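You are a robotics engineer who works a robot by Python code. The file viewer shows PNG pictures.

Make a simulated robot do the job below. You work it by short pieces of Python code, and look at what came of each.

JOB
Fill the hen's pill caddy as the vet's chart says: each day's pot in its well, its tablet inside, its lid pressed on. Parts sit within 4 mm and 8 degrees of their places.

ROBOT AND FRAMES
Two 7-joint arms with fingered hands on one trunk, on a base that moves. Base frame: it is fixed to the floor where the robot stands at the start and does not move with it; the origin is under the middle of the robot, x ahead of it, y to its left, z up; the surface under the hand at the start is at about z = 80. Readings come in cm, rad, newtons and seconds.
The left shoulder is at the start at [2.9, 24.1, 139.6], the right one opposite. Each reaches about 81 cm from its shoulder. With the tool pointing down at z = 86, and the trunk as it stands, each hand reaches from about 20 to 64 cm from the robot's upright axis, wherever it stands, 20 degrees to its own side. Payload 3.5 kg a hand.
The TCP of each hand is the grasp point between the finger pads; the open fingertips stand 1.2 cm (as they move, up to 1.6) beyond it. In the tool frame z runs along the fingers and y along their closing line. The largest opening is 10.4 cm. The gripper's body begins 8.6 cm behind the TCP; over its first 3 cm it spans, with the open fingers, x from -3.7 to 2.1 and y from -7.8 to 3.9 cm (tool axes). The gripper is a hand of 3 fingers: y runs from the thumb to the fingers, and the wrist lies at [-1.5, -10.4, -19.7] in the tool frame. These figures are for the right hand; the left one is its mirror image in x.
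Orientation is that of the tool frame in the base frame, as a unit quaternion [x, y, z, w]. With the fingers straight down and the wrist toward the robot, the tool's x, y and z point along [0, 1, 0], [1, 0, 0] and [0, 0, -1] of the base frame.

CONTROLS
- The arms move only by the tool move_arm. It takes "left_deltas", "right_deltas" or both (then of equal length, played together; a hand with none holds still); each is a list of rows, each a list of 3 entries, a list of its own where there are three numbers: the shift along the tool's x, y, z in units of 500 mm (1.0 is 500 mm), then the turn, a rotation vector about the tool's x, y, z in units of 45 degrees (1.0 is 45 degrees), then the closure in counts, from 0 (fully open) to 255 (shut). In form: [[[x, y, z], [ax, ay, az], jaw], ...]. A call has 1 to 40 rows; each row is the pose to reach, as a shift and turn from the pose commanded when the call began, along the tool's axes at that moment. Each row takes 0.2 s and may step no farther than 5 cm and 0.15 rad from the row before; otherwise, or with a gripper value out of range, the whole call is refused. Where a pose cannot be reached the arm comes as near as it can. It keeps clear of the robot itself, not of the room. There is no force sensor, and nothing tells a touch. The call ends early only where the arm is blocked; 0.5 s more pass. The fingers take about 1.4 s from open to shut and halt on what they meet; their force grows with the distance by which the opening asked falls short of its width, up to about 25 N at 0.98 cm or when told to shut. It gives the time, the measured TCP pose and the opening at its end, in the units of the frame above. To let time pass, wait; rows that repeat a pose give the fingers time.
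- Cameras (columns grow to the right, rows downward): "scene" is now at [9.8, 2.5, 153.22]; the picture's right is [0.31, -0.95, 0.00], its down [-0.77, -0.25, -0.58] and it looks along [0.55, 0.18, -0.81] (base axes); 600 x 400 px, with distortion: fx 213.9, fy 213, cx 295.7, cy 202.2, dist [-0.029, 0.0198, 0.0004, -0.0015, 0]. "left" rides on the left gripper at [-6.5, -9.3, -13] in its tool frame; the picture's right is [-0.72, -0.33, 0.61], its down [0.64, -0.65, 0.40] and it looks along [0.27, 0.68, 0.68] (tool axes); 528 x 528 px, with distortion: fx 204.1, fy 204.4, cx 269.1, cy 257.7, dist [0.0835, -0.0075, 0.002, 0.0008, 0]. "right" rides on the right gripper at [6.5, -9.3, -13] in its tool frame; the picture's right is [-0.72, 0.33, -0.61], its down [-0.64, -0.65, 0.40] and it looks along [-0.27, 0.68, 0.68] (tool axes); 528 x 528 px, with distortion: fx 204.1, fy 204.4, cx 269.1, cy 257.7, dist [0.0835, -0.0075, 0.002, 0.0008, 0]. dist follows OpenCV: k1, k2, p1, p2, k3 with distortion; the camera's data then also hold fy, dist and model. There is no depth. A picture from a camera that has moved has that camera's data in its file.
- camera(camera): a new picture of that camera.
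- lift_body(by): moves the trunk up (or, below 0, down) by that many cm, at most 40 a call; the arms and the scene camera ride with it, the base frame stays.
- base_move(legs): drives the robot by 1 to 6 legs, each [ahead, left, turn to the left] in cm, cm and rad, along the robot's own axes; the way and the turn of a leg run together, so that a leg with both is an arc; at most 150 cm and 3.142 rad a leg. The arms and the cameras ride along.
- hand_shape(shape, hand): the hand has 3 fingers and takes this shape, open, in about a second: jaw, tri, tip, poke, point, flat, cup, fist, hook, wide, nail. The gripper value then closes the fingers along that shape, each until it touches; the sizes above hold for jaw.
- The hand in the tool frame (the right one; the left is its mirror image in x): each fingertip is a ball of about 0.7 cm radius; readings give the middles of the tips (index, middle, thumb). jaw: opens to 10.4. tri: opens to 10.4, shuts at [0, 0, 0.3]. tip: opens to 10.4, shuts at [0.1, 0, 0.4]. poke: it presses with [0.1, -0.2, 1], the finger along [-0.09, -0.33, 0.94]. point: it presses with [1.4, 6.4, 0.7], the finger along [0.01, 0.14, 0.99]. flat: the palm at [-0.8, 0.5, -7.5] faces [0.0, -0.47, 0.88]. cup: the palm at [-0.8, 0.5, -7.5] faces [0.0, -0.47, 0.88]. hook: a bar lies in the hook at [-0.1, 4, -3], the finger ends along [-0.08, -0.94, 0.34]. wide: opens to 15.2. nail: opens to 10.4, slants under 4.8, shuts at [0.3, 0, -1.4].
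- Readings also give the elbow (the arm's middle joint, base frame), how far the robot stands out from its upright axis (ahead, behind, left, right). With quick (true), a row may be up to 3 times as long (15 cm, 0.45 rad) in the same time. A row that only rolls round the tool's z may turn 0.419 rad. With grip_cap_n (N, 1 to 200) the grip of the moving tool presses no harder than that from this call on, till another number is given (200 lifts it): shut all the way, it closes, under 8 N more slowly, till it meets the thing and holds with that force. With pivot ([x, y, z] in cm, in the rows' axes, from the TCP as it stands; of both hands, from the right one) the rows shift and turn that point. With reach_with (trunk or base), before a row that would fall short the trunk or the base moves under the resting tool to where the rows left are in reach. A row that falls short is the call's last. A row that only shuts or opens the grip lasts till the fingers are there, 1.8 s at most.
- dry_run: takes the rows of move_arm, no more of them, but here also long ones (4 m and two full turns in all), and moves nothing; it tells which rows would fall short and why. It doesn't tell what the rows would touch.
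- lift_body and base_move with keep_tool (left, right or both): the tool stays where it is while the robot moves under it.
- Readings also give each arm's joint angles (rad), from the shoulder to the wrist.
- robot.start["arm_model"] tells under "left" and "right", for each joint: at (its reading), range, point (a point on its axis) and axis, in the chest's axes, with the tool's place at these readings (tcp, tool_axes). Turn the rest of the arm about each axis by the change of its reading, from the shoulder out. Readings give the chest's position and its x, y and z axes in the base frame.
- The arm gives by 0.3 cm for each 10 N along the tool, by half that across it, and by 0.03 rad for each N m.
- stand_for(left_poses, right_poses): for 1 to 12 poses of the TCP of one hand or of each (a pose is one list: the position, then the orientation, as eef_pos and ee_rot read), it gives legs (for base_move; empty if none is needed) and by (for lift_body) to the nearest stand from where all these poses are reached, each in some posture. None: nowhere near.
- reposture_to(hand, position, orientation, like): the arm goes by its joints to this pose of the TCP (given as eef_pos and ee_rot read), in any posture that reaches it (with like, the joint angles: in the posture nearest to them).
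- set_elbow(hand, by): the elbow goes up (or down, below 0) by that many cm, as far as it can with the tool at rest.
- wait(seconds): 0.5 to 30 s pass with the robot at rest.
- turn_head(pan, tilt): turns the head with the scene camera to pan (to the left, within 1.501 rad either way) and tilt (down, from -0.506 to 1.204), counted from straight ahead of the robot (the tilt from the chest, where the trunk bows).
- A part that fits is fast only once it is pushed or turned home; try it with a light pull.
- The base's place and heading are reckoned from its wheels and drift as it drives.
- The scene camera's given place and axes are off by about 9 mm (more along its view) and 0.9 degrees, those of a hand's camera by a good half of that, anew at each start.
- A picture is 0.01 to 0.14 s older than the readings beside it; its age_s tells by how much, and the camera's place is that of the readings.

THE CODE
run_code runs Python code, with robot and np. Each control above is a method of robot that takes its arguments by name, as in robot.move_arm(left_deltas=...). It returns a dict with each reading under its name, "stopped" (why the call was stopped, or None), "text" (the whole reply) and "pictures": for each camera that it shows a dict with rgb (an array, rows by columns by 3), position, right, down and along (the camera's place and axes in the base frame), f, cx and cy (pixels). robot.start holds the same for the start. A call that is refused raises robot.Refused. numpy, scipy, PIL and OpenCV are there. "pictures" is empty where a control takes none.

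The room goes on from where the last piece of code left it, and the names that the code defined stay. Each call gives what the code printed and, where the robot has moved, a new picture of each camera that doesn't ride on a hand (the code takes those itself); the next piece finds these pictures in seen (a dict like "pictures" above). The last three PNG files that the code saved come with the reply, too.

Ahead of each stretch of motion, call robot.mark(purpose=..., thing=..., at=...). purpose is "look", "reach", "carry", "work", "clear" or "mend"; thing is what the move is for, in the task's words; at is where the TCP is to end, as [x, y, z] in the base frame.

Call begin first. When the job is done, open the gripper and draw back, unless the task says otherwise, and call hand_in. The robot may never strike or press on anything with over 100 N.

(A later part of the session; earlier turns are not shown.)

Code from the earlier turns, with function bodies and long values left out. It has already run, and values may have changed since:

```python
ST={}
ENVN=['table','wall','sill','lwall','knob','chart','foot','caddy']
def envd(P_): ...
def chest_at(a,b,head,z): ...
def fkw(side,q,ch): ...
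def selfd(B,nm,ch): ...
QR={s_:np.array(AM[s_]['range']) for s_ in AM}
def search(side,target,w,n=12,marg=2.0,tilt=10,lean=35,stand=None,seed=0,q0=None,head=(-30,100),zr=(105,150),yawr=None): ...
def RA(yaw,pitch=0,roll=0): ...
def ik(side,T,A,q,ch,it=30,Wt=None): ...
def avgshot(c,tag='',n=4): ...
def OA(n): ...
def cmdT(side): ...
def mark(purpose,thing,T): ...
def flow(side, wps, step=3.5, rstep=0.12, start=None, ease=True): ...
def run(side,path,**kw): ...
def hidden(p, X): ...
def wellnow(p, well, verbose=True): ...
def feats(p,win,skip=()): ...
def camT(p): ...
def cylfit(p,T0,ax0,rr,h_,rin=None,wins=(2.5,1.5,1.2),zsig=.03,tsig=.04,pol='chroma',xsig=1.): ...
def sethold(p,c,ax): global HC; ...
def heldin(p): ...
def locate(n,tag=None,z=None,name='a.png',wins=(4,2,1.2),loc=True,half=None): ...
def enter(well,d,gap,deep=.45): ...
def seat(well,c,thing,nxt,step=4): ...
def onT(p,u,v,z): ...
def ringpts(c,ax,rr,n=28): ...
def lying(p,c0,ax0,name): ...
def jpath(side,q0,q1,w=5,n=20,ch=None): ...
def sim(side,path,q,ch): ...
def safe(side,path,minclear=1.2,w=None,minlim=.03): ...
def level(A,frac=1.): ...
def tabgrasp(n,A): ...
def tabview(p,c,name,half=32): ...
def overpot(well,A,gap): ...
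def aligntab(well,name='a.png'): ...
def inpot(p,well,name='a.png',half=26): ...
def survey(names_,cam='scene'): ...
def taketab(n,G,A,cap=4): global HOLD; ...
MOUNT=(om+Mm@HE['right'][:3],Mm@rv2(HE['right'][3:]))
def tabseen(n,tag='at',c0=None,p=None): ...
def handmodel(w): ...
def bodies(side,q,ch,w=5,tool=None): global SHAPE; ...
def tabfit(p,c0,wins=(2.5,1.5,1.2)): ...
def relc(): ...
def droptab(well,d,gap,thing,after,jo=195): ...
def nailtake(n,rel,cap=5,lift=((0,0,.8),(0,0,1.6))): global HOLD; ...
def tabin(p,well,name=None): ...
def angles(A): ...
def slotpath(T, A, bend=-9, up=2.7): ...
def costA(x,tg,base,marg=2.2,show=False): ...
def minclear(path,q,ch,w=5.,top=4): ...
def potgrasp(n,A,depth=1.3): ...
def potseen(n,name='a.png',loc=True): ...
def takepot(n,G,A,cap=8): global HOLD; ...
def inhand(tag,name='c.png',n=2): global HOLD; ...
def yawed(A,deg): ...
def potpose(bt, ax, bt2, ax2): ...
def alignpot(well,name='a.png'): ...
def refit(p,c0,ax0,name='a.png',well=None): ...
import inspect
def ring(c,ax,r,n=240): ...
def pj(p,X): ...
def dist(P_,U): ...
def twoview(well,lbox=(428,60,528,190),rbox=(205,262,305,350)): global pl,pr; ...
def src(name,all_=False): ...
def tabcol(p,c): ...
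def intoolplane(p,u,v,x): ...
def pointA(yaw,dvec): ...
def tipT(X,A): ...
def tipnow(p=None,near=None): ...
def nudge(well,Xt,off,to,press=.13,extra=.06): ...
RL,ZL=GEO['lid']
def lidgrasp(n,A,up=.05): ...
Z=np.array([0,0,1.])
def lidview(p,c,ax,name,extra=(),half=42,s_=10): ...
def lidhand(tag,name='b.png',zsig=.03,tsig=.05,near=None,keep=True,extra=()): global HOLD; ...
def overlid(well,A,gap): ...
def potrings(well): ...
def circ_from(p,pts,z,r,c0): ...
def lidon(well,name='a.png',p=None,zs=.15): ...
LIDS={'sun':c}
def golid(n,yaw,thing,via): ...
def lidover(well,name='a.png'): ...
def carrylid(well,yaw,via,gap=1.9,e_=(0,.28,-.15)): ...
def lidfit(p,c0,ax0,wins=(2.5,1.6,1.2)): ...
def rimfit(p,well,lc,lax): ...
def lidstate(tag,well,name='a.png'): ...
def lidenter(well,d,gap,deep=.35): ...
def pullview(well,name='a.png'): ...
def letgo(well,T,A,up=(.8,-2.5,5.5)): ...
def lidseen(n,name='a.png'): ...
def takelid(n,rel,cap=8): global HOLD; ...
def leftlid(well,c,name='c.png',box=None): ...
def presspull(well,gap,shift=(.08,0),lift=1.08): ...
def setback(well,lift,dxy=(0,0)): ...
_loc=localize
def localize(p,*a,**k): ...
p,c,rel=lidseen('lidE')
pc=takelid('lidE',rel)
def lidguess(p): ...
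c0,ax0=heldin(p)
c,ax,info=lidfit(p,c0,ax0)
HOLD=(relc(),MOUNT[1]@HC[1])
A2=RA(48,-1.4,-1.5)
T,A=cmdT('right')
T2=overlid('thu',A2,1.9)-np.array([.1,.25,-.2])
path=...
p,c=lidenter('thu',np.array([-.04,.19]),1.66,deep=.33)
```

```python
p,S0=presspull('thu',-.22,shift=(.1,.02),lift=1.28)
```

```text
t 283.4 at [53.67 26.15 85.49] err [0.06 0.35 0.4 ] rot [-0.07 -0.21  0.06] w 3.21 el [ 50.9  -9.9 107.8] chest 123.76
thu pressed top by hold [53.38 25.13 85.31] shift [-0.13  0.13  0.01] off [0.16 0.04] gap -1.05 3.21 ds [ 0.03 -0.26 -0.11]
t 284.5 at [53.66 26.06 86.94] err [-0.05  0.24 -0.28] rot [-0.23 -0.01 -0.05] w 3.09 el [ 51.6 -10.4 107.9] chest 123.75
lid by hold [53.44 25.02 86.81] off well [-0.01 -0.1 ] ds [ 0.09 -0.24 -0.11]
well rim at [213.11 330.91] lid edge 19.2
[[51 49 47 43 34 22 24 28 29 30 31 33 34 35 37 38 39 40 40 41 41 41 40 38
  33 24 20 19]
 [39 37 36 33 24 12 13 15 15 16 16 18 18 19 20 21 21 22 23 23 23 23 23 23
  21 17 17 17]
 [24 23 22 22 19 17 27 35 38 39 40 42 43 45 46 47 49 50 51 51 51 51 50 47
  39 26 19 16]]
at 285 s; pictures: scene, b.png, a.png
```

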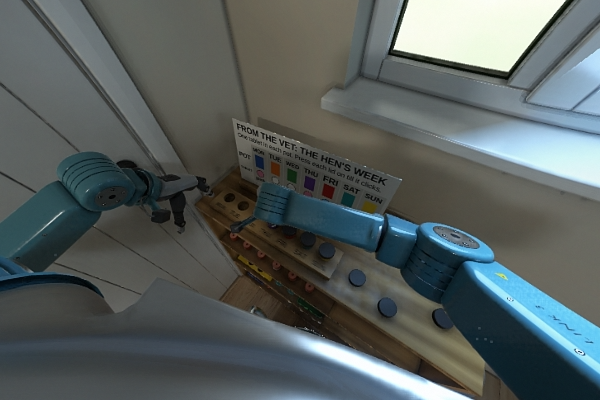

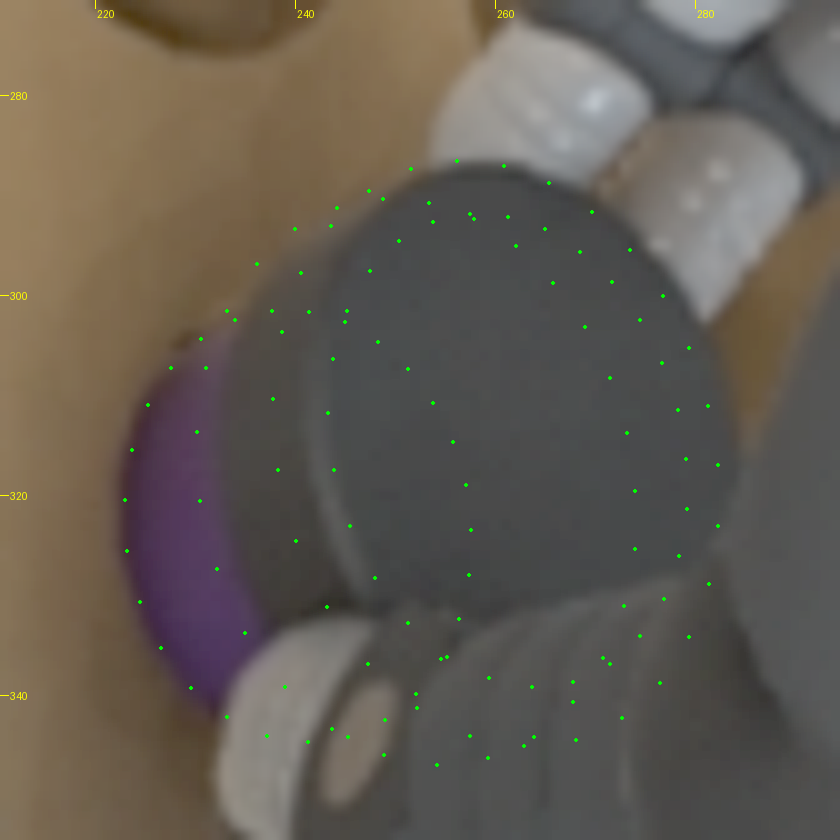

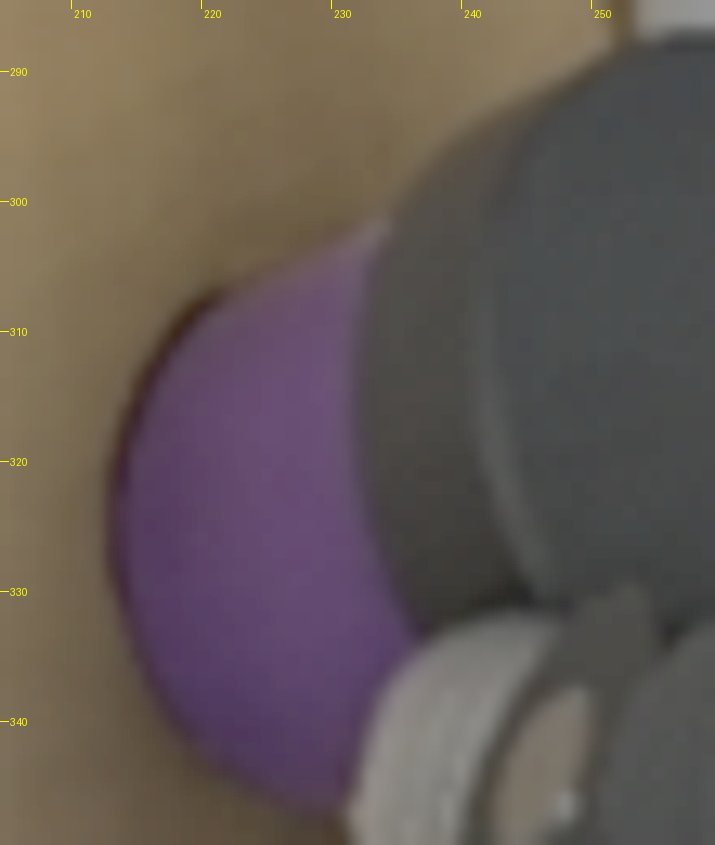

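```python
T,A=cmdT('right');mark('carry','THU pot back onto the floor of its well',T+[0,0,-1.3]);T=T+[.02,.07,0]
run('right',[(T+[0,0,-.05],A,255),(T+[0,0,-.25],A,255),(T+[0,0,-.5],A,255)]);p=pullview('thu')
```

```text
t 285.6 at [53.74 25.93 86.36] err [ 0.01  0.04 -0.36] rot [-0.23 -0.01 -0.05] w 3.11 el [ 51.2 -10.5 107.6] chest 123.75
lid by hold [53.53 25.08 86.22] off well [ 0.08 -0.03] ds [ 0.09 -0.12  0.02]
well rim at [215.48 330.66] lid edge 16.9
[[52 50 49 46 37 22 18 21 24 27 29 31 33 35 36 37 37 37 38 38 37 35 30 22
  19 18 18 18]
 [39 38 37 35 26 12  8 10 12 13 15 16 18 19 20 20 20 20 21 21 21 22 20 16
  16 17 17 17]
 [24 24 24 25 23 17 20 25 30 34 37 39 41 43 44 46 46 46 47 47 46 43 34 23
  18 16 15 15]]
at 286 s; pictures: scene, a.png
```

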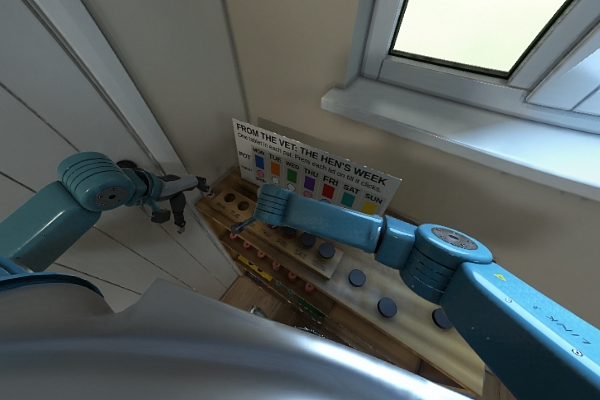

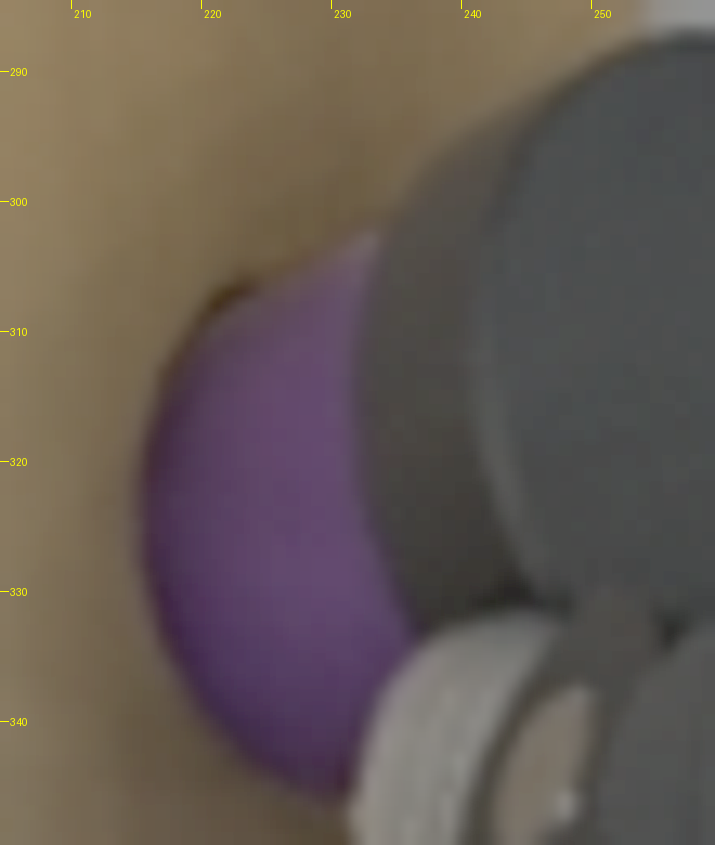

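```python
def letgo(well,T,A,up=(.8,-2.5,5.5),j=None):
    ft=np.array(ST['right_fingertips']);j=j or int(min(118,255*(1-(2*(np.abs(ft[:,1]).max()+.55)-1.4)/10.35)));up1=T+np.array(up);mark('clear',well.upper()+' lid',up1);T_=T+[0,0,.1];print('jaw',j)
    path=[(T_,A,j),(T_,A,j)]+flow('right',[(T+[0,0,2],A,j),(up1,A,108)],step=2.6,start=(T_,A,j));safe('right',path);run('right',path)
    p,c=lidon(well);LIDS[well]=c;return p
T,A=cmdT('right');T=T+[-.08,0,-.85]
run('right',[(T+[.04,0,.4],A,255),(T,A,255)])
p=letgo('thu',T,A,up=(.3,-2.5,6));pl=leftlid('thu',LIDS['thu'],box=(355,110,500,215))
```

```text
t 286.3 at [53.67 26.11 85.65] err [ 0.01  0.22 -0.22] rot [-0.13 -0.05 -0.05] w 3.11 el [ 51.  -10.1 107.7] chest 123.88
jaw 94
6 rows; [('tip-foot', (3.8, 0)), ('middle-foot', (4.2, 0)), ('middle-chart', (4.5, 0)), ('tip-chart', (5.1, 0))] lim 0.16 (2, 0) ikerr 0.0 self 1.4 q [ 1.17 -0.15 -1.5   1.54  0.47 -1.38  1.08] el [ 54.1 -12.5 109.6]
t 288.1 at [53.96 23.54 91.69] err [ 0.01  0.15 -0.18] rot [-0.13 -0.05 -0.05] w 6.26 el [ 53.6 -12.  109.4] chest 123.88
thu lid [53.42 25.07 85.55] off pot [ 0.02 -0.02] off well [-0.02 -0.04] tilt [1.57 0.45] {1: (23, 0.01), 2: (12, -0.15), 5: (11, 0.09)}
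at 288 s; pictures: scene, a.png, c.png
```

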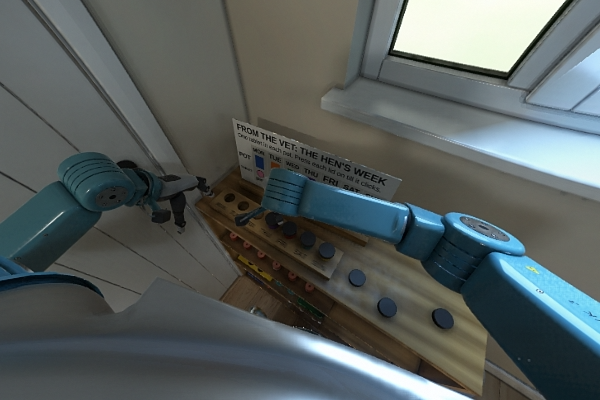

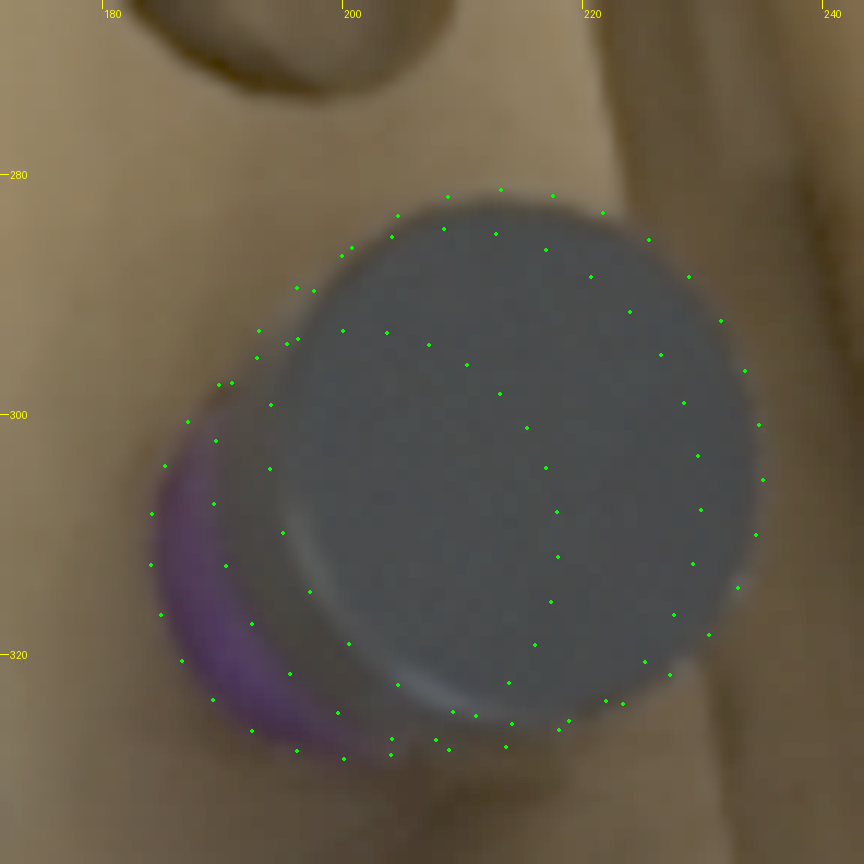

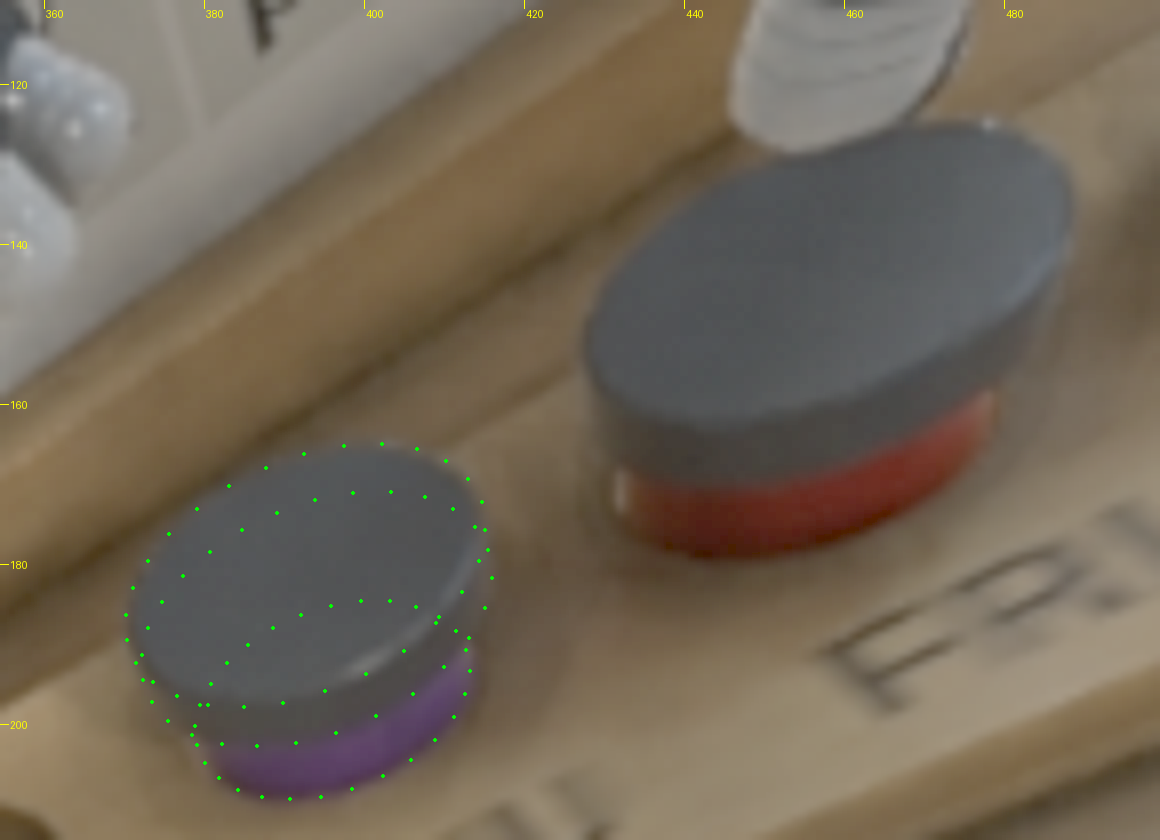

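```python
import time
t0=time.time()
TGS={'green':np.r_[OA('green'),83.2],'blue':np.r_[OA('bluepot'),83.2],'orange':np.r_[OA('orange'),83.2]}
def showsol(side,x,w,cost=None):
    ch=chest_at(*x[7:]);B,nm,T,A,pts=bodies(side,x[:7],ch,w);k=~np.isin(nm,['tip'])
    D=envd(B[:,:3])-B[:,3:];D[np.isin(nm,['tip','index','middle','thumb']),0]+=5;res={}
    for n in set(nm):
        for j,e in enumerate(ENVN): res[n+'-'+e]=round(float(D[nm==n,j].min()),1)
    print(None if cost is None else round(cost,2),'stand',x[7:].round(0),'ang',angles(A).round(0),'q',x[:7].round(2),'el',pts[3].round(0),[(str(a),b) for a,b in sorted(res.items(),key=lambda kv:kv[1])[:3]],'self',selfd(B,nm,ch).min().round(1))
exec(inspect.getsource(search).replace("19.8,22,head[1]","19.8,27,head[1]"))
for n in('blue',):
    out=search('left',TGS[n],5.,n=14,marg=2.8,head=(-110,20),zr=(110,160),seed=1)
    for c_,x in out[:8]: showsol('left',x,5.,c_)
print(time.time()-t0)
```

```text
0.1 stand [ 20.   1. -49. 116.] ang [-114.    8.   22.] q [ 2.47  1.21  1.85  1.44  1.07  1.55 -0.46] el [ 69.  26. 121.] [('index-foot', 2.6), ('cam-chart', 2.7), ('wrist-wall', 2.7)] self 19.2
0.1 stand [ 20.   3. -56. 119.] ang [-114.    8.   22.] q [ 2.86  1.37  1.5   1.4   1.03  1.47 -0.46] el [ 69.  27. 122.] [('index-foot', 2.6), ('cam-chart', 2.7), ('wrist-wall', 2.7)] self 19.7
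9.98 stand [ 20. -14. -52. 147.] ang [ 63. -11.   8.] q [-0.27  0.79 -0.11  0.45  0.83 -0.6   1.36] el [ 55.  15. 126.] [('forearm-chart', 0.8), ('cam-wall', 0.9), ('wrist-chart', 0.9)] self 15.2
12.65 stand [ 10. -18. -39. 123.] ang [ 62. -10.   7.] q [ 1.85  0.98  2.47  1.09 -2.76 -0.34  0.4 ] el [ 58.   7. 123.] [('wrist-chart', 0.3), ('forearm-sill', 1.0), ('cam-wall', 1.2)] self 17.5
20.05 stand [ 18.   3. -18. 127.] ang [-115.   11.   36.] q [ 0.4   1.04 -0.63  1.   -0.73  1.16  0.48] el [ 45.  46. 111.] [('forearm-chart', -0.9), ('cam-chart', 2.1), ('index-foot', 2.2)] self 17.4
28.17 stand [ 16. -19. -24. 128.] ang [ 44.  11. -36.] q [-0.67  1.15 -0.    1.31 -1.06 -0.34 -2.9 ] el [ 36.  28. 117.] [('palm-chart', -1.8), ('flange-chart', 0.1), ('thumb-foot', 1.2)] self 18.4
28.17 stand [ 14. -27. -60. 114.] ang [ 44.  11. -36.] q [ 2.5   2.09  0.81  0.67 -0.24 -1.34 -0.95] el [ 53.   3. 103.] [('palm-chart', -1.8), ('flange-chart', 0.1), ('thumb-foot', 1.2)] self 17.4
40.61 stand [ 18. -27.  -3. 119.] ang [-34.  11.  36.] q [ 0.62  1.42 -1.04  1.4  -1.45 -0.04  2.22] el [ 32.  26. 113.] [('palm-chart', -2.1), ('flange-chart', -0.6), ('thumb-foot', 0.3)] self 19.6
7.75387978553772
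at 288 s; pictures: none, as the robot has not moved
```

```python
t0=time.time();SOLS={}
q0=np.array([2.47,1.21,1.85,1.44,1.07,1.55,-.46])
for n in('green','blue','orange'):
    out=search('left',TGS[n],5.,n=10,marg=2.8,head=(-110,20),zr=(110,160),seed=2,q0=q0)+search('left',TGS[n],5.,n=14,marg=2.8,head=(-110,20),zr=(110,160),seed=3);out.sort(key=lambda a:a[0]);SOLS[n]=out;print(n)
    for c_,x in out[:9]: showsol('left',x,5.,c_)
print(time.time()-t0)
```

```text
green
0.16 stand [ 19.   8. -67. 132.] ang [-115.   10.   26.] q [ 2.47  1.7   2.13  1.32  1.09  1.15 -0.5 ] el [ 69.  29. 126.] [('index-foot', 2.5), ('cam-chart', 2.6), ('wrist-wall', 2.7)] self 19.6
0.16 stand [ 16.  16. -64. 119.] ang [-115.   10.   26.] q [ 2.84  1.21  1.84  1.77  1.21  1.14 -0.5 ] el [ 69.  29. 126.] [('index-foot', 2.5), ('cam-chart', 2.6), ('wrist-wall', 2.7)] self 19.3
0.16 stand [ 20.   7. -50. 120.] ang [-115.   10.   26.] q [ 2.6   1.18  2.15  1.75  1.08  1.1  -0.5 ] el [ 69.  30. 126.] [('index-foot', 2.5), ('cam-chart', 2.6), ('wrist-wall', 2.7)] self 19.0
0.16 stand [ 17.  13. -60. 124.] ang [-115.   10.   26.] q [ 2.45  1.31  2.26  1.65  1.19  1.07 -0.5 ] el [ 69.  31. 127.] [('index-foot', 2.5), ('cam-chart', 2.6), ('wrist-wall', 2.7)] self 19.5
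0.16 stand [ 20.   5. -57. 126.] ang [-115.   10.   26.] q [ 2.59  1.44  2.07  1.52  1.04  1.13 -0.5 ] el [ 69.  29. 126.] [('index-foot', 2.5), ('cam-chart', 2.6), ('wrist-wall', 2.7)] self 19.8
1.47 stand [ 10.  27. -66. 126.] ang [-110.    3.   18.] q [-0.11  1.68 -0.89  1.53 -2.54 -0.45 -2.89] el [ 63.  42. 126.] [('cam-chart', 1.7), ('wrist-wall', 1.7), ('forearm-chart', 2.6)] self 19.9
9.67 stand [ 19.  20. -62. 141.] ang [-71. -10.   5.] q [ 0.45  1.26 -1.6   1.44  2.74  0.19 -1.36] el [ 68.  38. 130.] [('cam-chart', -0.6), ('wrist-chart', 1.8), ('middle-wall', 2.3)] self 18.8
11.04 stand [ 18.   9. -52. 129.] ang [-74. -10.   3.] q [2.74 1.43 2.46 1.76 1.17 0.07 0.12] el [ 65.  36. 130.] [('cam-chart', -0.9), ('wrist-chart', 2.0), ('middle-wall', 2.4)] self 19.8
11.04 stand [ 17.  15. -65. 140.] ang [-74. -10.   3.] q [2.87 1.83 2.28 1.37 1.12 0.08 0.11] el [ 65.  36. 130.] [('cam-chart', -0.9), ('wrist-chart', 2.0), ('middle-wall', 2.4)] self 19.2
blue
0.1 stand [ 16.  13. -66. 116.] ang [-114.    8.   22.] q [ 2.81  1.28  1.45  1.54  1.19  1.54 -0.46] el [ 69.  26. 121.] [('index-foot', 2.6), ('cam-chart', 2.7), ('wrist-wall', 2.7)] self 19.5
0.1 stand [ 18.  10. -59. 124.] ang [-114.    8.   22.] q [ 2.48  1.39  1.97  1.46  1.11  1.31 -0.46] el [ 69.  31. 125.] [('index-foot', 2.6), ('cam-chart', 2.7), ('wrist-wall', 2.7)] self 19.8
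0.11 stand [ 20.  16. -51. 126.] ang [-114.    8.   22.] q [ 2.34  1.29  2.43  1.65  1.06  0.96 -0.45] el [ 69.  41. 128.] [('index-foot', 2.6), ('cam-chart', 2.7), ('wrist-wall', 2.7)] self 19.4
0.11 stand [ 20.   7. -60. 130.] ang [-114.    8.   23.] q [ 2.68  1.65  1.78  1.19  1.03  1.31 -0.41] el [ 68.  32. 125.] [('index-foot', 2.6), ('cam-chart', 2.7), ('wrist-wall', 2.7)] self 19.7
1.8 stand [ 11.  23. -57. 124.] ang [-105.    7.   14.] q [-0.2   1.74 -0.93  1.48 -2.52 -0.7  -2.87] el [ 61.  46. 126.] [('cam-chart', 1.5), ('wrist-wall', 1.6), ('flange-wall', 2.7)] self 19.8
9.11 stand [ 10. -20. -47. 123.] ang [ 63. -10.   8.] q [ 2.74  1.4   2.12  1.03 -0.85  0.43 -2.04] el [ 55.  11. 124.] [('forearm-chart', 0.9), ('cam-wall', 1.0), ('wrist-chart', 1.2)] self 19.8
9.11 stand [ 12. -21. -33. 115.] ang [ 63. -10.   8.] q [ 2.62  1.    2.32  1.31 -0.77  0.43 -2.05] el [ 55.  12. 124.] [('forearm-chart', 0.9), ('cam-wall', 1.0), ('wrist-chart', 1.3)] self 18.1
9.42 stand [ 19.  25. -58. 142.] ang [-68. -10.   4.] q [ 0.33  1.23 -1.48  1.39  2.62  0.16 -1.28] el [ 67.  46. 130.] [('cam-chart', -0.6), ('wrist-chart', 1.8), ('middle-wall', 2.4)] self 18.7
9.42 stand [ 19.  22. -62. 136.] ang [-68. -10.   4.] q [-0.74  1.41 -0.39  1.64  2.59  0.16 -1.3 ] el [ 67.  46. 130.] [('cam-chart', -0.6), ('wrist-chart', 1.8), ('middle-wall', 2.4)] self 19.6
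orange
0.01 stand [ 19.   3. -43. 117.] ang [-91.   0.   8.] q [ 2.19  1.08  2.03  1.39  1.24  1.44 -0.02] el [ 68.  29. 121.] [('cam-chart', 2.8), ('wrist-wall', 2.8), ('wrist-lwall', 2.8)] self 18.4
0.01 stand [ 19.  13. -52. 126.] ang [-91.   0.   8.] q [ 2.55  1.35  2.04  1.48  1.07  0.97 -0.03] el [ 67.  39. 128.] [('cam-chart', 2.8), ('wrist-wall', 2.8), ('wrist-lwall', 2.8)] self 19.7
0.01 stand [ 16.  11. -62. 115.] ang [-91.   0.   8.] q [ 2.85  1.29  1.29  1.4   1.23  1.5  -0.02] el [ 68.  27. 120.] [('cam-chart', 2.8), ('wrist-wall', 2.8), ('wrist-lwall', 2.8)] self 19.5
0.01 stand [ 17.  12. -64. 126.] ang [-91.   0.   8.] q [ 2.26  1.52  1.98  1.28  1.28  1.28 -0.05] el [ 68.  32. 124.] [('cam-chart', 2.8), ('wrist-wall', 2.8), ('wrist-lwall', 2.8)] self 19.9
0.01 stand [ 18.  14. -58. 126.] ang [-92.  -0.   8.] q [ 2.31  1.36  2.1   1.44  1.23  1.12 -0.07] el [ 68.  35. 127.] [('cam-chart', 2.8), ('wrist-wall', 2.8), ('wrist-lwall', 2.8)] self 19.7
0.01 stand [ 19.  11. -59. 128.] ang [-92.  -0.   8.] q [ 2.62  1.51  1.77  1.32  1.17  1.15 -0.07] el [ 68.  34. 126.] [('cam-chart', 2.8), ('wrist-wall', 2.8), ('wrist-lwall', 2.8)] self 19.9
0.01 stand [ 20.  11. -42. 124.] ang [-92.  -1.   9.] q [2.5  1.21 2.32 1.55 0.89 0.83 0.07] el [ 65.  42. 129.] [('cam-chart', 2.8), ('wrist-wall', 2.8), ('wrist-lwall', 2.8)] self 19.1
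0.17 stand [ 20.  20. -48. 149.] ang [-103.  -10.   12.] q [ 0.12  0.84 -0.96  0.58  2.7  -0.61 -2.53] el [ 58.  45. 128.] [('wrist-wall', 2.4), ('cam-chart', 2.7), ('forearm-chart', 2.9)] self 15.3
6.0 stand [ 14.  -7. -55. 125.] ang [ 64. -10.   5.] q [ 2.8   1.38  1.74  1.31 -0.5   0.09 -2.1 ] el [ 62.  19. 128.] [('cam-wall', 0.9), ('index-wall', 1.4), ('wrist-chart', 1.7)] self 19.8
47.640010833740234
at 288 s; pictures: none, as the robot has not moved
```

```python
def evalpath(side,path,q,ch,w=5.,held=None,verbose=True,top=4,it=6):
    worst={};lim=9;lj=None;sd=99;q6=9;me=0;qs=[];els=[];dq=0
    for k,(p_,M_,j) in enumerate(path):
        q1,e=ik(side,p_,M_,q,ch,it=it);dq=max(dq,np.abs(q1-q).max()) if k else 0;q=q1;me=max(me,e);qs.append(q);B,nm,_,_,pts=bodies(side,q,ch,w);els.append(pts[3])
        sd=min(sd,selfd(B,nm,ch).min())
        D=envd(B[:,:3])-B[:,3:];fg=np.isin(nm,['tip','index','middle','thumb']);D[fg,0]+=5;D[fg,7]+=5
        for c_ in np.argsort(D.min(0))[:3]:
            key=str(nm[D[:,c_].argmin()])+'-'+ENVN[c_];v=round(float(D[:,c_].min()),1)
            if v<worst.get(key,(99,0))[0]: worst[key]=(v,k)
        if held:
            Dh=envd(p_+np.array([[0,0,.5],[0,0,-1.0]]))[:,1:7].min()-2.2
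            if Dh<worst.get('load',(99,0))[0]: worst['load']=(round(float(Dh),1),k)
        l=np.minimum(q-QR[side][:,0],QR[side][:,1]-q)
        if l.min()<lim: lim=l.min();lj=(int(l.argmin())+1,k)
        q6=min(q6,abs(q[5]))
    ws=sorted(worst.items(),key=lambda kv:kv[1])[:top]
    if verbose: print(len(path),ws,'lim',round(lim,2),lj,'q6',round(q6,2),'self',round(sd,1),'ik',round(me,3),'dq',round(dq,2),'q',q.round(2),'el',pts[3].round(0))
    return dict(cl=ws[0][1][0],lim=lim,q6=q6,sd=sd,me=me,qs=np.array(qs),els=np.array(els),ws=ws)
def AN(yaw,pit,lean): return RA(yaw,-pit,lean)
st=(19.5,12,-58,130);ch=chest_at(*st);Ab=AN(-110,6,17);Gb=TGS['blue']
q,e=ik('left',Gb,Ab,np.array([2.48,1.45,1.97,1.46,1.11,1.2,-.46]),ch);print(q,e)
for yw in(-20,0,25):
  for well in('mon','wed'):
    Aw=yawed(Ab,yw+110);Wl=np.r_[OA(well),84.4]
    path=flow('left',[(Gb+[0,0,12],Ab,255),(Gb+[-.8,1,25.5],Ab,255),((64,33,110),yawed(Ab,30),255),((55,(33+Wl[1])/2,107),yawed(Ab,(yw+110)*.7),255),(Wl+[0,0,10],Aw,255),(Wl,Aw,255)],step=4,start=(Gb,Ab,255));print(yw,well,end=' ')
    r=evalpath('left',path,q,ch,w=3,held=True)
```

```text
[ 2.55  1.53  2.14  1.42  0.94  0.98 -0.29] 1.4835841952276496e-07
-20 mon 24 [('wrist-knob', (-1.3, 23)), ('cam-chart', (0.8, 2)), ('wrist-wall', (2.1, 0)), ('load', (2.2, 10))] lim -0.15 (1, 23) q6 1.03 self 12.8 ik 0.0 dq 0.2 q [ 3.11  1.95  0.94  2.04  2.46  1.9  -0.31] el [ 64.  38. 117.]
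-20 wed 23 [('cam-chart', (0.8, 2)), ('wrist-wall', (2.1, 0)), ('index-chart', (2.2, 3)), ('load', (2.2, 9))] lim -0.25 (1, 22) q6 1.04 self 6.3 ik 0.0 dq 0.26 q [ 3.22  1.97  1.17  2.29  2.55  1.95 -0.67] el [ 64.  36. 116.]
0 mon 26 [('cam-chart', (0.8, 2)), ('wrist-wall', (2.1, 0)), ('index-chart', (2.2, 3)), ('load', (2.2, 9))] lim -0.23 (1, 25) q6 1.04 self 11.8 ik 0.0 dq 0.21 q [ 3.2   1.92  0.99  2.15  2.74  1.86 -0.12] el [ 65.  37. 117.]
0 wed 26 [('cam-chart', (0.8, 2)), ('wrist-wall', (2.1, 0)), ('index-chart', (2.2, 3)), ('load', (2.2, 9))] lim -0.36 (4, 19) q6 1.04 self 6.2 ik 0.0 dq 0.29 q [ 3.29  1.99  1.26  2.34  2.91  2.01 -0.44] el [ 65.  35. 115.]
25 mon 30 [('cam-chart', (0.8, 2)), ('wrist-wall', (2.1, 0)), ('load', (2.2, 9)), ('index-chart', (2.9, 4))] lim -0.37 (1, 29) q6 1.03 self 11.2 ik 0.0 dq 0.2 q [3.33 1.84 1.04 2.25 3.11 1.71 0.1 ] el [ 66.  36. 119.]
25 wed 30 [('cam-chart', (0.8, 2)), ('wrist-wall', (2.1, 0)), ('load', (2.2, 9)), ('index-chart', (2.9, 4))] lim -0.5 (5, 26) q6 1.03 self 7.3 ik 0.0 dq 0.33 q [ 3.39  1.97  1.37  2.36  3.36  1.96 -0.13] el [ 66.  33. 116.]
at 288 s; pictures: none, as the robot has not moved
```

```python
def handonly(side,T,A,w):
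    H,nm=handmodel(w);Hs=H[:,:3]*([-1,1,1] if side=='left' else 1);wr=np.array([1.5 if side=='left' else -1.5,-10.4,-19.7])
    X=np.concatenate([T+Hs@A.T,[T+A@wr]]);rad=np.r_[H[:,3],4.0];nm=np.array(list(nm)+['wrist'])
    D=envd(X)-rad[:,None];fg=np.isin(nm,['tip','index','middle','thumb']);D[fg,0]+=5;D[:,7]+=9
    k=np.unravel_index(D.argmin(),D.shape);return D.min(),str(nm[k[0]])+'-'+ENVN[k[1]],D
SHAPE='jaw'
for n in('green','blue','orange'):
    print(n,TGS[n])
    for yaw in(-90,-100,-110,-120):
        row=[]
        for lean in(0,6,12,18,24):
            best=[]
            for pit in(0,):
                A=AN(yaw,pit,lean);g=handonly('left',TGS[n],A,5.)[0];cs=[]
                for z_ in(88,91,94,97,100,104):
                    b_=max(TGS[n][1],30);cs.append(max(handonly('left',np.array([a_,b_,z_]),A,5.)[0] for a_ in np.arange(70,77,.5)))
                best.append((round(g,1),round(min(cs),1)))
            row.append(best[0])
        print(' ',yaw,[(float(a),float(b)) for a,b in row])
```

```text
green [74.03 20.87 83.2 ]
  -90 [(0.3, 0.3), (-0.9, 0.4), (-1.4, -0.2), (-0.7, -0.6), (-2.3, -0.7)]
  -100 [(-1.5, 0.4), (0.5, 0.6), (-0.0, 0.9), (-1.1, 0.8), (-1.3, -0.1)]
  -110 [(-3.2, 0.3), (-1.3, 0.8), (0.7, 1.2), (1.3, 1.6), (0.4, 1.5)]
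  -120 [(-4.7, -0.7), (-2.9, 0.1), (-1.2, 0.8), (0.6, 1.3), (1.8, 1.9)]
blue [73.53 29.73 83.2 ]
  -90 [(0.5, 0.3), (-0.8, 0.4), (-1.3, -0.2), (-0.8, -0.6), (-2.3, -0.7)]
  -100 [(-1.0, 0.4), (1.0, 0.6), (0.0, 0.9), (-1.0, 0.8), (-1.4, -0.1)]
  -110 [(-2.7, 0.3), (-0.8, 0.8), (1.2, 1.2), (1.4, 1.6), (0.5, 1.5)]
  -120 [(-4.2, -0.7), (-2.4, 0.1), (-0.7, 0.8), (1.1, 1.3), (1.8, 1.9)]
orange [73.97 38.37 83.2 ]
  -90 [(0.3, 2.2), (2.2, 2.2), (2.2, 2.2), (1.9, 2.1), (0.7, 1.9)]
  -100 [(-1.5, 1.9), (0.6, 2.3), (1.9, 1.9), (1.6, 1.6), (1.2, 1.2)]
  -110 [(-3.1, 0.7), (-1.2, 1.3), (0.7, 1.6), (1.2, 1.2), (0.6, 0.6)]
  -120 [(-4.7, -0.7), (-2.9, 0.3), (-1.1, 0.8), (0.2, 0.2), (-0.4, -0.4)]
at 288 s; pictures: none, as the robot has not moved
```

```python
def swivels(side,T,A,q,ch,n=14,step=.12):
    out=[]
    for sg in(1,-1):
        qq=q.copy();prev=None
        for k in range(n):
            t,M,pts,axs=fkw(side,qq,ch);J=np.concatenate([np.cross(axs,(t-pts)/100).T,axs.T]);nv=np.linalg.svd(J)[2][-1]
            nv*=sg*np.sign(nv[np.abs(nv).argmax()]) if prev is None else np.sign(nv@prev);prev=nv
            e0=pts[3];qq,e=ik(side,T,A,qq+nv*.02,ch);d=np.linalg.norm(fkw(side,qq,ch)[2][3]-e0)/.02
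            qq,e=ik(side,T,A,qq+nv*min(.35,2.5/max(d,1e-3)),ch);out.append((sg*(k+1),qq.copy()))
    return sorted(out+[(0,q)],key=lambda a:a[0])
Ab=AN(-115,8,22);Gb=TGS['blue']
for st in[(19.5,12,-58,130),(19.5,4,-50,132),(19.5,18,-65,138),(19.5,8,-65,138)]:
    ch=chest_at(*st);q,e=ik('left',Gb,Ab,np.array([-.4,1.6,-1.1,1.46,1.0,1.,-.46]),ch);print(st,'shoulder',fkw('left',q,ch)[2][1].round(0),e)
    for k,qq in swivels('left',Gb,Ab,q,ch,n=6)[::2]:
        r=evalpath('left',[(Gb,Ab,0)],qq,ch,verbose=False);print('  ',k,qq.round(2),r['els'][0].round(0),r['ws'][:3],round(r['lim'],2))
```

```text
(19.5, 12, -58, 130) shoulder [ 42.  21. 130.] 1.939758590197016e-08
   -6 [ 1.11  1.56 -2.72  1.36  0.92  1.07 -0.38] [ 68.  37. 127.] [('wrist-wall', (2.1, 0)), ('index-foot', (2.6, 0)), ('cam-chart', (3.1, 0))] -0.16
   -4 [ 0.59  1.57 -2.2   1.36  0.92  1.07 -0.37] [ 68.  37. 127.] [('wrist-wall', (2.1, 0)), ('index-foot', (2.6, 0)), ('cam-chart', (3.1, 0))] 0.37
   -2 [ 0.07  1.57 -1.67  1.36  0.91  1.07 -0.37] [ 68.  37. 127.] [('wrist-wall', (2.1, 0)), ('index-foot', (2.6, 0)), ('cam-chart', (3.1, 0))] 0.89
   0 [-0.45  1.57 -1.15  1.36  0.91  1.07 -0.37] [ 68.  37. 127.] [('wrist-wall', (2.1, 0)), ('index-foot', (2.6, 0)), ('cam-chart', (3.1, 0))] 0.7
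   2 [-0.97  1.57 -0.62  1.36  0.9   1.06 -0.37] [ 68.  37. 127.] [('wrist-wall', (2.1, 0)), ('index-foot', (2.6, 0)), ('cam-chart', (3.1, 0))] 0.18
   4 [-1.47  1.54 -0.09  1.36  0.86  1.04 -0.35] [ 67.  38. 127.] [('wrist-wall', (2.1, 0)), ('index-foot', (2.6, 0)), ('cam-chart', (3.1, 0))] -0.32
   6 [-1.49  1.44  0.06  1.36  0.69  0.97 -0.26] [ 66.  40. 127.] [('wrist-wall', (2.0, 0)), ('index-foot', (2.6, 0)), ('cam-chart', (3.1, 0))] -0.34
(19.5, 4, -50, 132) shoulder [ 40.  16. 132.] 5.517443682379053e-08
   -6 [ 0.9   1.31 -2.76  1.03  1.06  1.32 -0.32] [ 66.  31. 124.] [('wrist-wall', (2.0, 0)), ('index-foot', (2.6, 0)), ('cam-chart', (3.1, 0))] -0.19
   -4 [ 0.54  1.41 -2.19  1.03  0.82  1.22 -0.25] [ 64.  34. 125.] [('wrist-wall', (1.9, 0)), ('index-foot', (2.6, 0)), ('forearm-chart', (3.0, 0))] 0.38
   -2 [ 0.1   1.43 -1.62  1.03  0.67  1.17 -0.19] [ 63.  35. 125.] [('wrist-wall', (1.9, 0)), ('index-foot', (2.6, 0)), ('forearm-chart', (2.8, 0))] 0.84
   0 [-0.34  1.42 -1.06  1.03  0.53  1.12 -0.12] [ 62.  36. 125.] [('wrist-wall', (1.8, 0)), ('forearm-chart', (2.4, 0)), ('index-foot', (2.6, 0))] 0.81
   2 [-0.72  1.34 -0.49  1.03  0.29  1.08 -0.01] [ 60.  38. 124.] [('wrist-wall', (1.7, 0)), ('forearm-chart', (1.9, 0)), ('index-foot', (2.6, 0))] 0.43
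   4 [-0.87  1.17 -0.02  1.03 -0.14  1.07  0.21] [ 57.  40. 122.] [('forearm-chart', (0.5, 0)), ('wrist-wall', (1.7, 0)), ('index-foot', (2.6, 0))] 0.29
   6 [-0.8   0.96  0.33  1.03 -0.65  1.16  0.45] [ 53.  41. 119.] [('forearm-chart', (-1.6, 0)), ('wrist-wall', (1.8, 0)), ('index-foot', (2.6, 0))] 0.35
(19.5, 18, -65, 138) shoulder [ 43.  25. 138.] 2.739028080611661e-06
   -6 [ 0.67  1.1  -2.81  1.13  1.6   1.37 -0.47] [ 69.  31. 125.] [('wrist-wall', (2.3, 0)), ('index-foot', (2.6, 0)), ('cam-chart', (3.1, 0))] -0.24
   -4 [ 0.4   1.25 -2.25  1.13  1.3   1.17 -0.45] [ 69.  35. 127.] [('wrist-wall', (2.2, 0)), ('index-foot', (2.6, 0)), ('cam-chart', (3.1, 0))] 0.31
   -2 [ 0.01  1.3  -1.68  1.13  1.08  1.05 -0.39] [ 68.  38. 127.] [('wrist-wall', (2.2, 0)), ('index-foot', (2.6, 0)), ('cam-chart', (3.1, 0))] 0.88
   0 [-0.38  1.28 -1.12  1.13  0.85  0.96 -0.31] [ 67.  40. 127.] [('wrist-wall', (2.0, 0)), ('index-foot', (2.6, 0)), ('cam-chart', (3.1, 0))] 0.77
   2 [-0.7   1.19 -0.58  1.13  0.53  0.86 -0.16] [ 65.  43. 127.] [('wrist-wall', (1.9, 0)), ('index-foot', (2.6, 0)), ('cam-chart', (3.1, 0))] 0.45
   4 [-0.85  1.02 -0.15  1.13  0.06  0.8   0.09] [ 61.  46. 125.] [('wrist-wall', (1.7, 0)), ('forearm-chart', (2.1, 0)), ('index-foot', (2.6, 0))] 0.31
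   6 [-0.84  0.81  0.19  1.13 -0.47  0.85  0.39] [ 57.  47. 123.] [('forearm-chart', (0.4, 0)), ('wrist-wall', (1.8, 0)), ('elbow-lwall', (2.5, 0))] 0.31
(19.5, 8, -65, 138) shoulder [ 43.  15. 138.] 6.211402933331556e-08
   -6 [ 0.18  0.92 -2.94  0.7   2.    1.69 -0.28] [ 64.  25. 119.] [('wrist-wall', (2.0, 0)), ('forearm-chart', (2.0, 0)), ('index-foot', (2.6, 0))] -0.37
   -4 [ 0.06  1.06 -2.4   0.7   1.57  1.53 -0.31] [ 65.  28. 121.] [('wrist-wall', (2.0, 0)), ('index-foot', (2.6, 0)), ('forearm-chart', (2.8, 0))] 0.17
   -2 [-0.18  1.12 -1.82  0.7   1.21  1.4  -0.29] [ 64.  30. 123.] [('wrist-wall', (2.0, 0)), ('index-foot', (2.6, 0)), ('forearm-chart', (3.0, 0))] 0.61
   0 [-0.45  1.12 -1.24  0.7   0.86  1.29 -0.22] [ 63.  32. 124.] [('wrist-wall', (1.9, 0)), ('index-foot', (2.6, 0)), ('forearm-chart', (2.7, 0))] 0.67
   2 [-0.67  1.05 -0.68  0.7   0.46  1.21 -0.11] [ 62.  34. 124.] [('wrist-wall', (1.8, 0)), ('forearm-chart', (2.2, 0)), ('index-foot', (2.6, 0))] 0.48
   4 [-0.78  0.91 -0.18  0.7  -0.01  1.17  0.06] [ 59.  36. 123.] [('forearm-chart', (1.1, 0)), ('wrist-wall', (1.7, 0)), ('index-foot', (2.6, 0))] 0.37
   6 [-0.77  0.75  0.28  0.7  -0.53  1.22  0.24] [ 56.  37. 121.] [('forearm-chart', (-0.4, 0)), ('wrist-wall', (1.7, 0)), ('index-foot', (2.6, 0))] 0.39
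at 288 s; pictures: none, as the robot has not moved
```

```python
POTP={'blue':dict(A=AN(-113,8,20),well='mon',yw=40),'green':dict(A=AN(-115,9,23),well='wed',yw=0),'orange':dict(A=AN(-95,2,10),well='tue',yw=15)}
def liftwps(n):
    G=TGS[n];A=POTP[n]['A']
    if n=='green': return [(G+[-.2,0,3.5],A,255),(G+[-.2,4,7],A,255),((73.6,29,96),A,255),((73.2,30,109.5),A,255)]
    return [(G+[0,0,5],A,255),(G+[0,0,13],A,255),(G+[-.4,0,26.3],A,255)]
def carrywps(n,yw=None,mid=.25):
    P_=POTP[n];A=P_['A'];y0=angles(A)[0];yw=P_['yw'] if yw is None else yw;W=np.r_[OA(P_['well']),84.4];b0=liftwps(n)[-1][0][1];bm=min(b0,33)
    return [((64.5,bm,110),yawed(A,(yw-y0)*mid),255),((56,(bm+W[1])/2-2,106),yawed(A,(yw-y0)*.7),255),(W+[0,-.5,9],yawed(A,yw-y0),255),(W,yawed(A,yw-y0),255)]
def scan(st,qg=np.array([.3,1.2,-1.8,1.2,1.,1.1,-.3]),names=('blue','green','orange'),verbose=False,sw=0):
    ch=chest_at(*st);res=[]
    for n in names:
        A=POTP[n]['A'];q,e=ik('left',TGS[n],A,qg,ch)
        if e>1e-3: return None
        if sw: q=dict(swivels('left',TGS[n],A,q,ch,n=abs(sw)))[sw]
        path=[(TGS[n],A,255)]+flow('left',liftwps(n)+carrywps(n),step=5,rstep=.2,start=(TGS[n],A,255));r=evalpath('left',path,q,ch,w=4,held=True,verbose=verbose,it=5);r['q0']=q;res.append(r)
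    return res
t0=time.time();tab=[]
for b_ in(4,12,20):
    for hd in(-25,-40,-55):
        for z_ in(128,137,146):
            rs=scan((19.6,b_,hd,z_))
            if rs is None: continue
            tab.append(((b_,hd,z_),rs));print((b_,hd,z_),'|'.join(' %4.1f %-13s lim %5.2f q6 %.2f q2 %.2f self %2.0f'%(r['cl'],r['ws'][0][0],r['lim'],r['q6'],r['qs'][:,1].max(),r['sd']) for r in rs))
print(time.time()-t0)
```

```text
(4, -25, 128)  -4.7 upper-lwall   lim -1.78 q6 0.41 q2 2.46 self 11| -4.8 upper-lwall   lim -0.97 q6 0.43 q2 2.91 self  6| -4.7 upper-lwall   lim -1.54 q6 0.57 q2 2.47 self 13
(4, -40, 128)   1.3 cam-chart     lim -0.48 q6 0.02 q2 3.05 self  6|  1.4 wrist-wall    lim -0.85 q6 0.06 q2 3.41 self  0|  1.0 wrist-lwall   lim -0.46 q6 0.11 q2 3.03 self  7
(4, -40, 137)   0.1 elbow-lwall   lim -0.56 q6 0.07 q2 3.13 self  4|  0.0 elbow-lwall   lim -0.91 q6 0.03 q2 3.48 self -1|  0.3 upper-lwall   lim -0.33 q6 0.01 q2 2.85 self  9
(4, -55, 128)   1.3 cam-chart     lim -0.46 q6 0.93 q2 2.77 self 13|  1.6 cam-chart     lim -0.54 q6 0.80 q2 2.88 self  9|  1.8 wrist-lwall   lim -0.70 q6 1.10 q2 2.55 self 15
(4, -55, 137)   1.3 cam-chart     lim -0.52 q6 0.81 q2 2.62 self 12|  1.6 wrist-wall    lim -0.76 q6 0.95 q2 2.69 self  9|  1.5 wrist-lwall   lim -0.89 q6 0.93 q2 2.36 self 15
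(12, -25, 128)  -12.7 upper-lwall   lim -2.85 q6 0.73 q2 2.06 self  5| -12.1 elbow-lwall   lim -2.51 q6 0.54 q2 2.19 self  1| -12.9 upper-lwall   lim -2.58 q6 0.69 q2 2.11 self  6
(12, -25, 137)  -12.6 upper-lwall   lim -1.47 q6 0.59 q2 2.87 self  6| -12.7 elbow-lwall   lim -1.26 q6 0.61 q2 3.11 self  1| -12.6 elbow-lwall   lim -1.41 q6 0.70 q2 2.68 self  7
(12, -40, 128)  -7.5 elbow-lwall   lim -0.94 q6 0.04 q2 2.73 self  8| -7.1 elbow-lwall   lim -1.06 q6 0.11 q2 2.73 self  2| -8.4 upper-lwall   lim -0.70 q6 0.00 q2 2.80 self  9
(12, -40, 137)  -7.8 elbow-lwall   lim -0.34 q6 0.01 q2 2.26 self  8| -9.0 elbow-lwall   lim -1.09 q6 0.12 q2 2.58 self  2| -6.8 elbow-lwall   lim -0.30 q6 0.13 q2 2.32 self  9
(12, -55, 128)  -2.3 elbow-lwall   lim -0.64 q6 0.13 q2 3.21 self  6|  1.6 wrist-wall    lim -1.69 q6 0.16 q2 4.25 self -13| -2.8 upper-lwall   lim -0.60 q6 0.51 q2 2.95 self 10
(12, -55, 137)  -2.2 upper-lwall   lim -1.41 q6 0.05 q2 3.98 self -13| -1.2 elbow-lwall   lim -1.61 q6 0.17 q2 4.17 self -14| -3.8 elbow-lwall   lim -0.79 q6 0.28 q2 2.67 self 10
(20, -25, 128)  -17.5 elbow-lwall   lim -3.14 q6 0.54 q2 1.81 self  2| -12.9 elbow-lwall   lim -0.99 q6 0.09 q2 1.17 self -1| -18.2 elbow-lwall   lim -2.89 q6 0.49 q2 1.76 self  3
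(20, -25, 137)  -11.4 elbow-lwall   lim -0.67 q6 0.04 q2 1.17 self  3| -13.6 elbow-lwall   lim -0.75 q6 0.11 q2 1.25 self -1| -11.8 elbow-lwall   lim -0.80 q6 0.18 q2 1.17 self  4
(20, -40, 128)  -13.7 elbow-lwall   lim -0.63 q6 0.28 q2 2.72 self  2| -16.3 upper-lwall   lim -2.63 q6 0.33 q2 2.34 self -1| -11.1 elbow-lwall   lim -0.80 q6 0.12 q2 2.69 self  3
(20, -40, 137)  -16.4 upper-lwall   lim -1.79 q6 0.29 q2 2.80 self  3| -16.8 upper-lwall   lim -1.33 q6 0.34 q2 3.09 self -2| -16.4 elbow-lwall   lim -3.02 q6 0.37 q2 2.09 self  4
(20, -55, 128)  -7.7 upper-lwall   lim -1.26 q6 0.11 q2 3.83 self -9| -6.4 upper-lwall   lim -1.83 q6 0.09 q2 4.40 self -16| -6.7 upper-lwall   lim -1.21 q6 0.24 q2 3.77 self -6
(20, -55, 137)  -12.2 upper-lwall   lim -1.33 q6 0.13 q2 3.89 self -10| -12.1 upper-lwall   lim -1.67 q6 0.01 q2 4.23 self -16| -11.8 upper-lwall   lim -1.11 q6 0.05 q2 3.67 self -5
(20, -55, 146)  -11.9 upper-lwall   lim -1.57 q6 0.03 q2 4.14 self -17| -12.3 upper-lwall   lim -1.66 q6 0.02 q2 4.22 self -17| -12.3 upper-lwall   lim -1.29 q6 0.23 q2 3.85 self -11
6.316887140274048
at 288 s; pictures: none, as the robot has not moved
```

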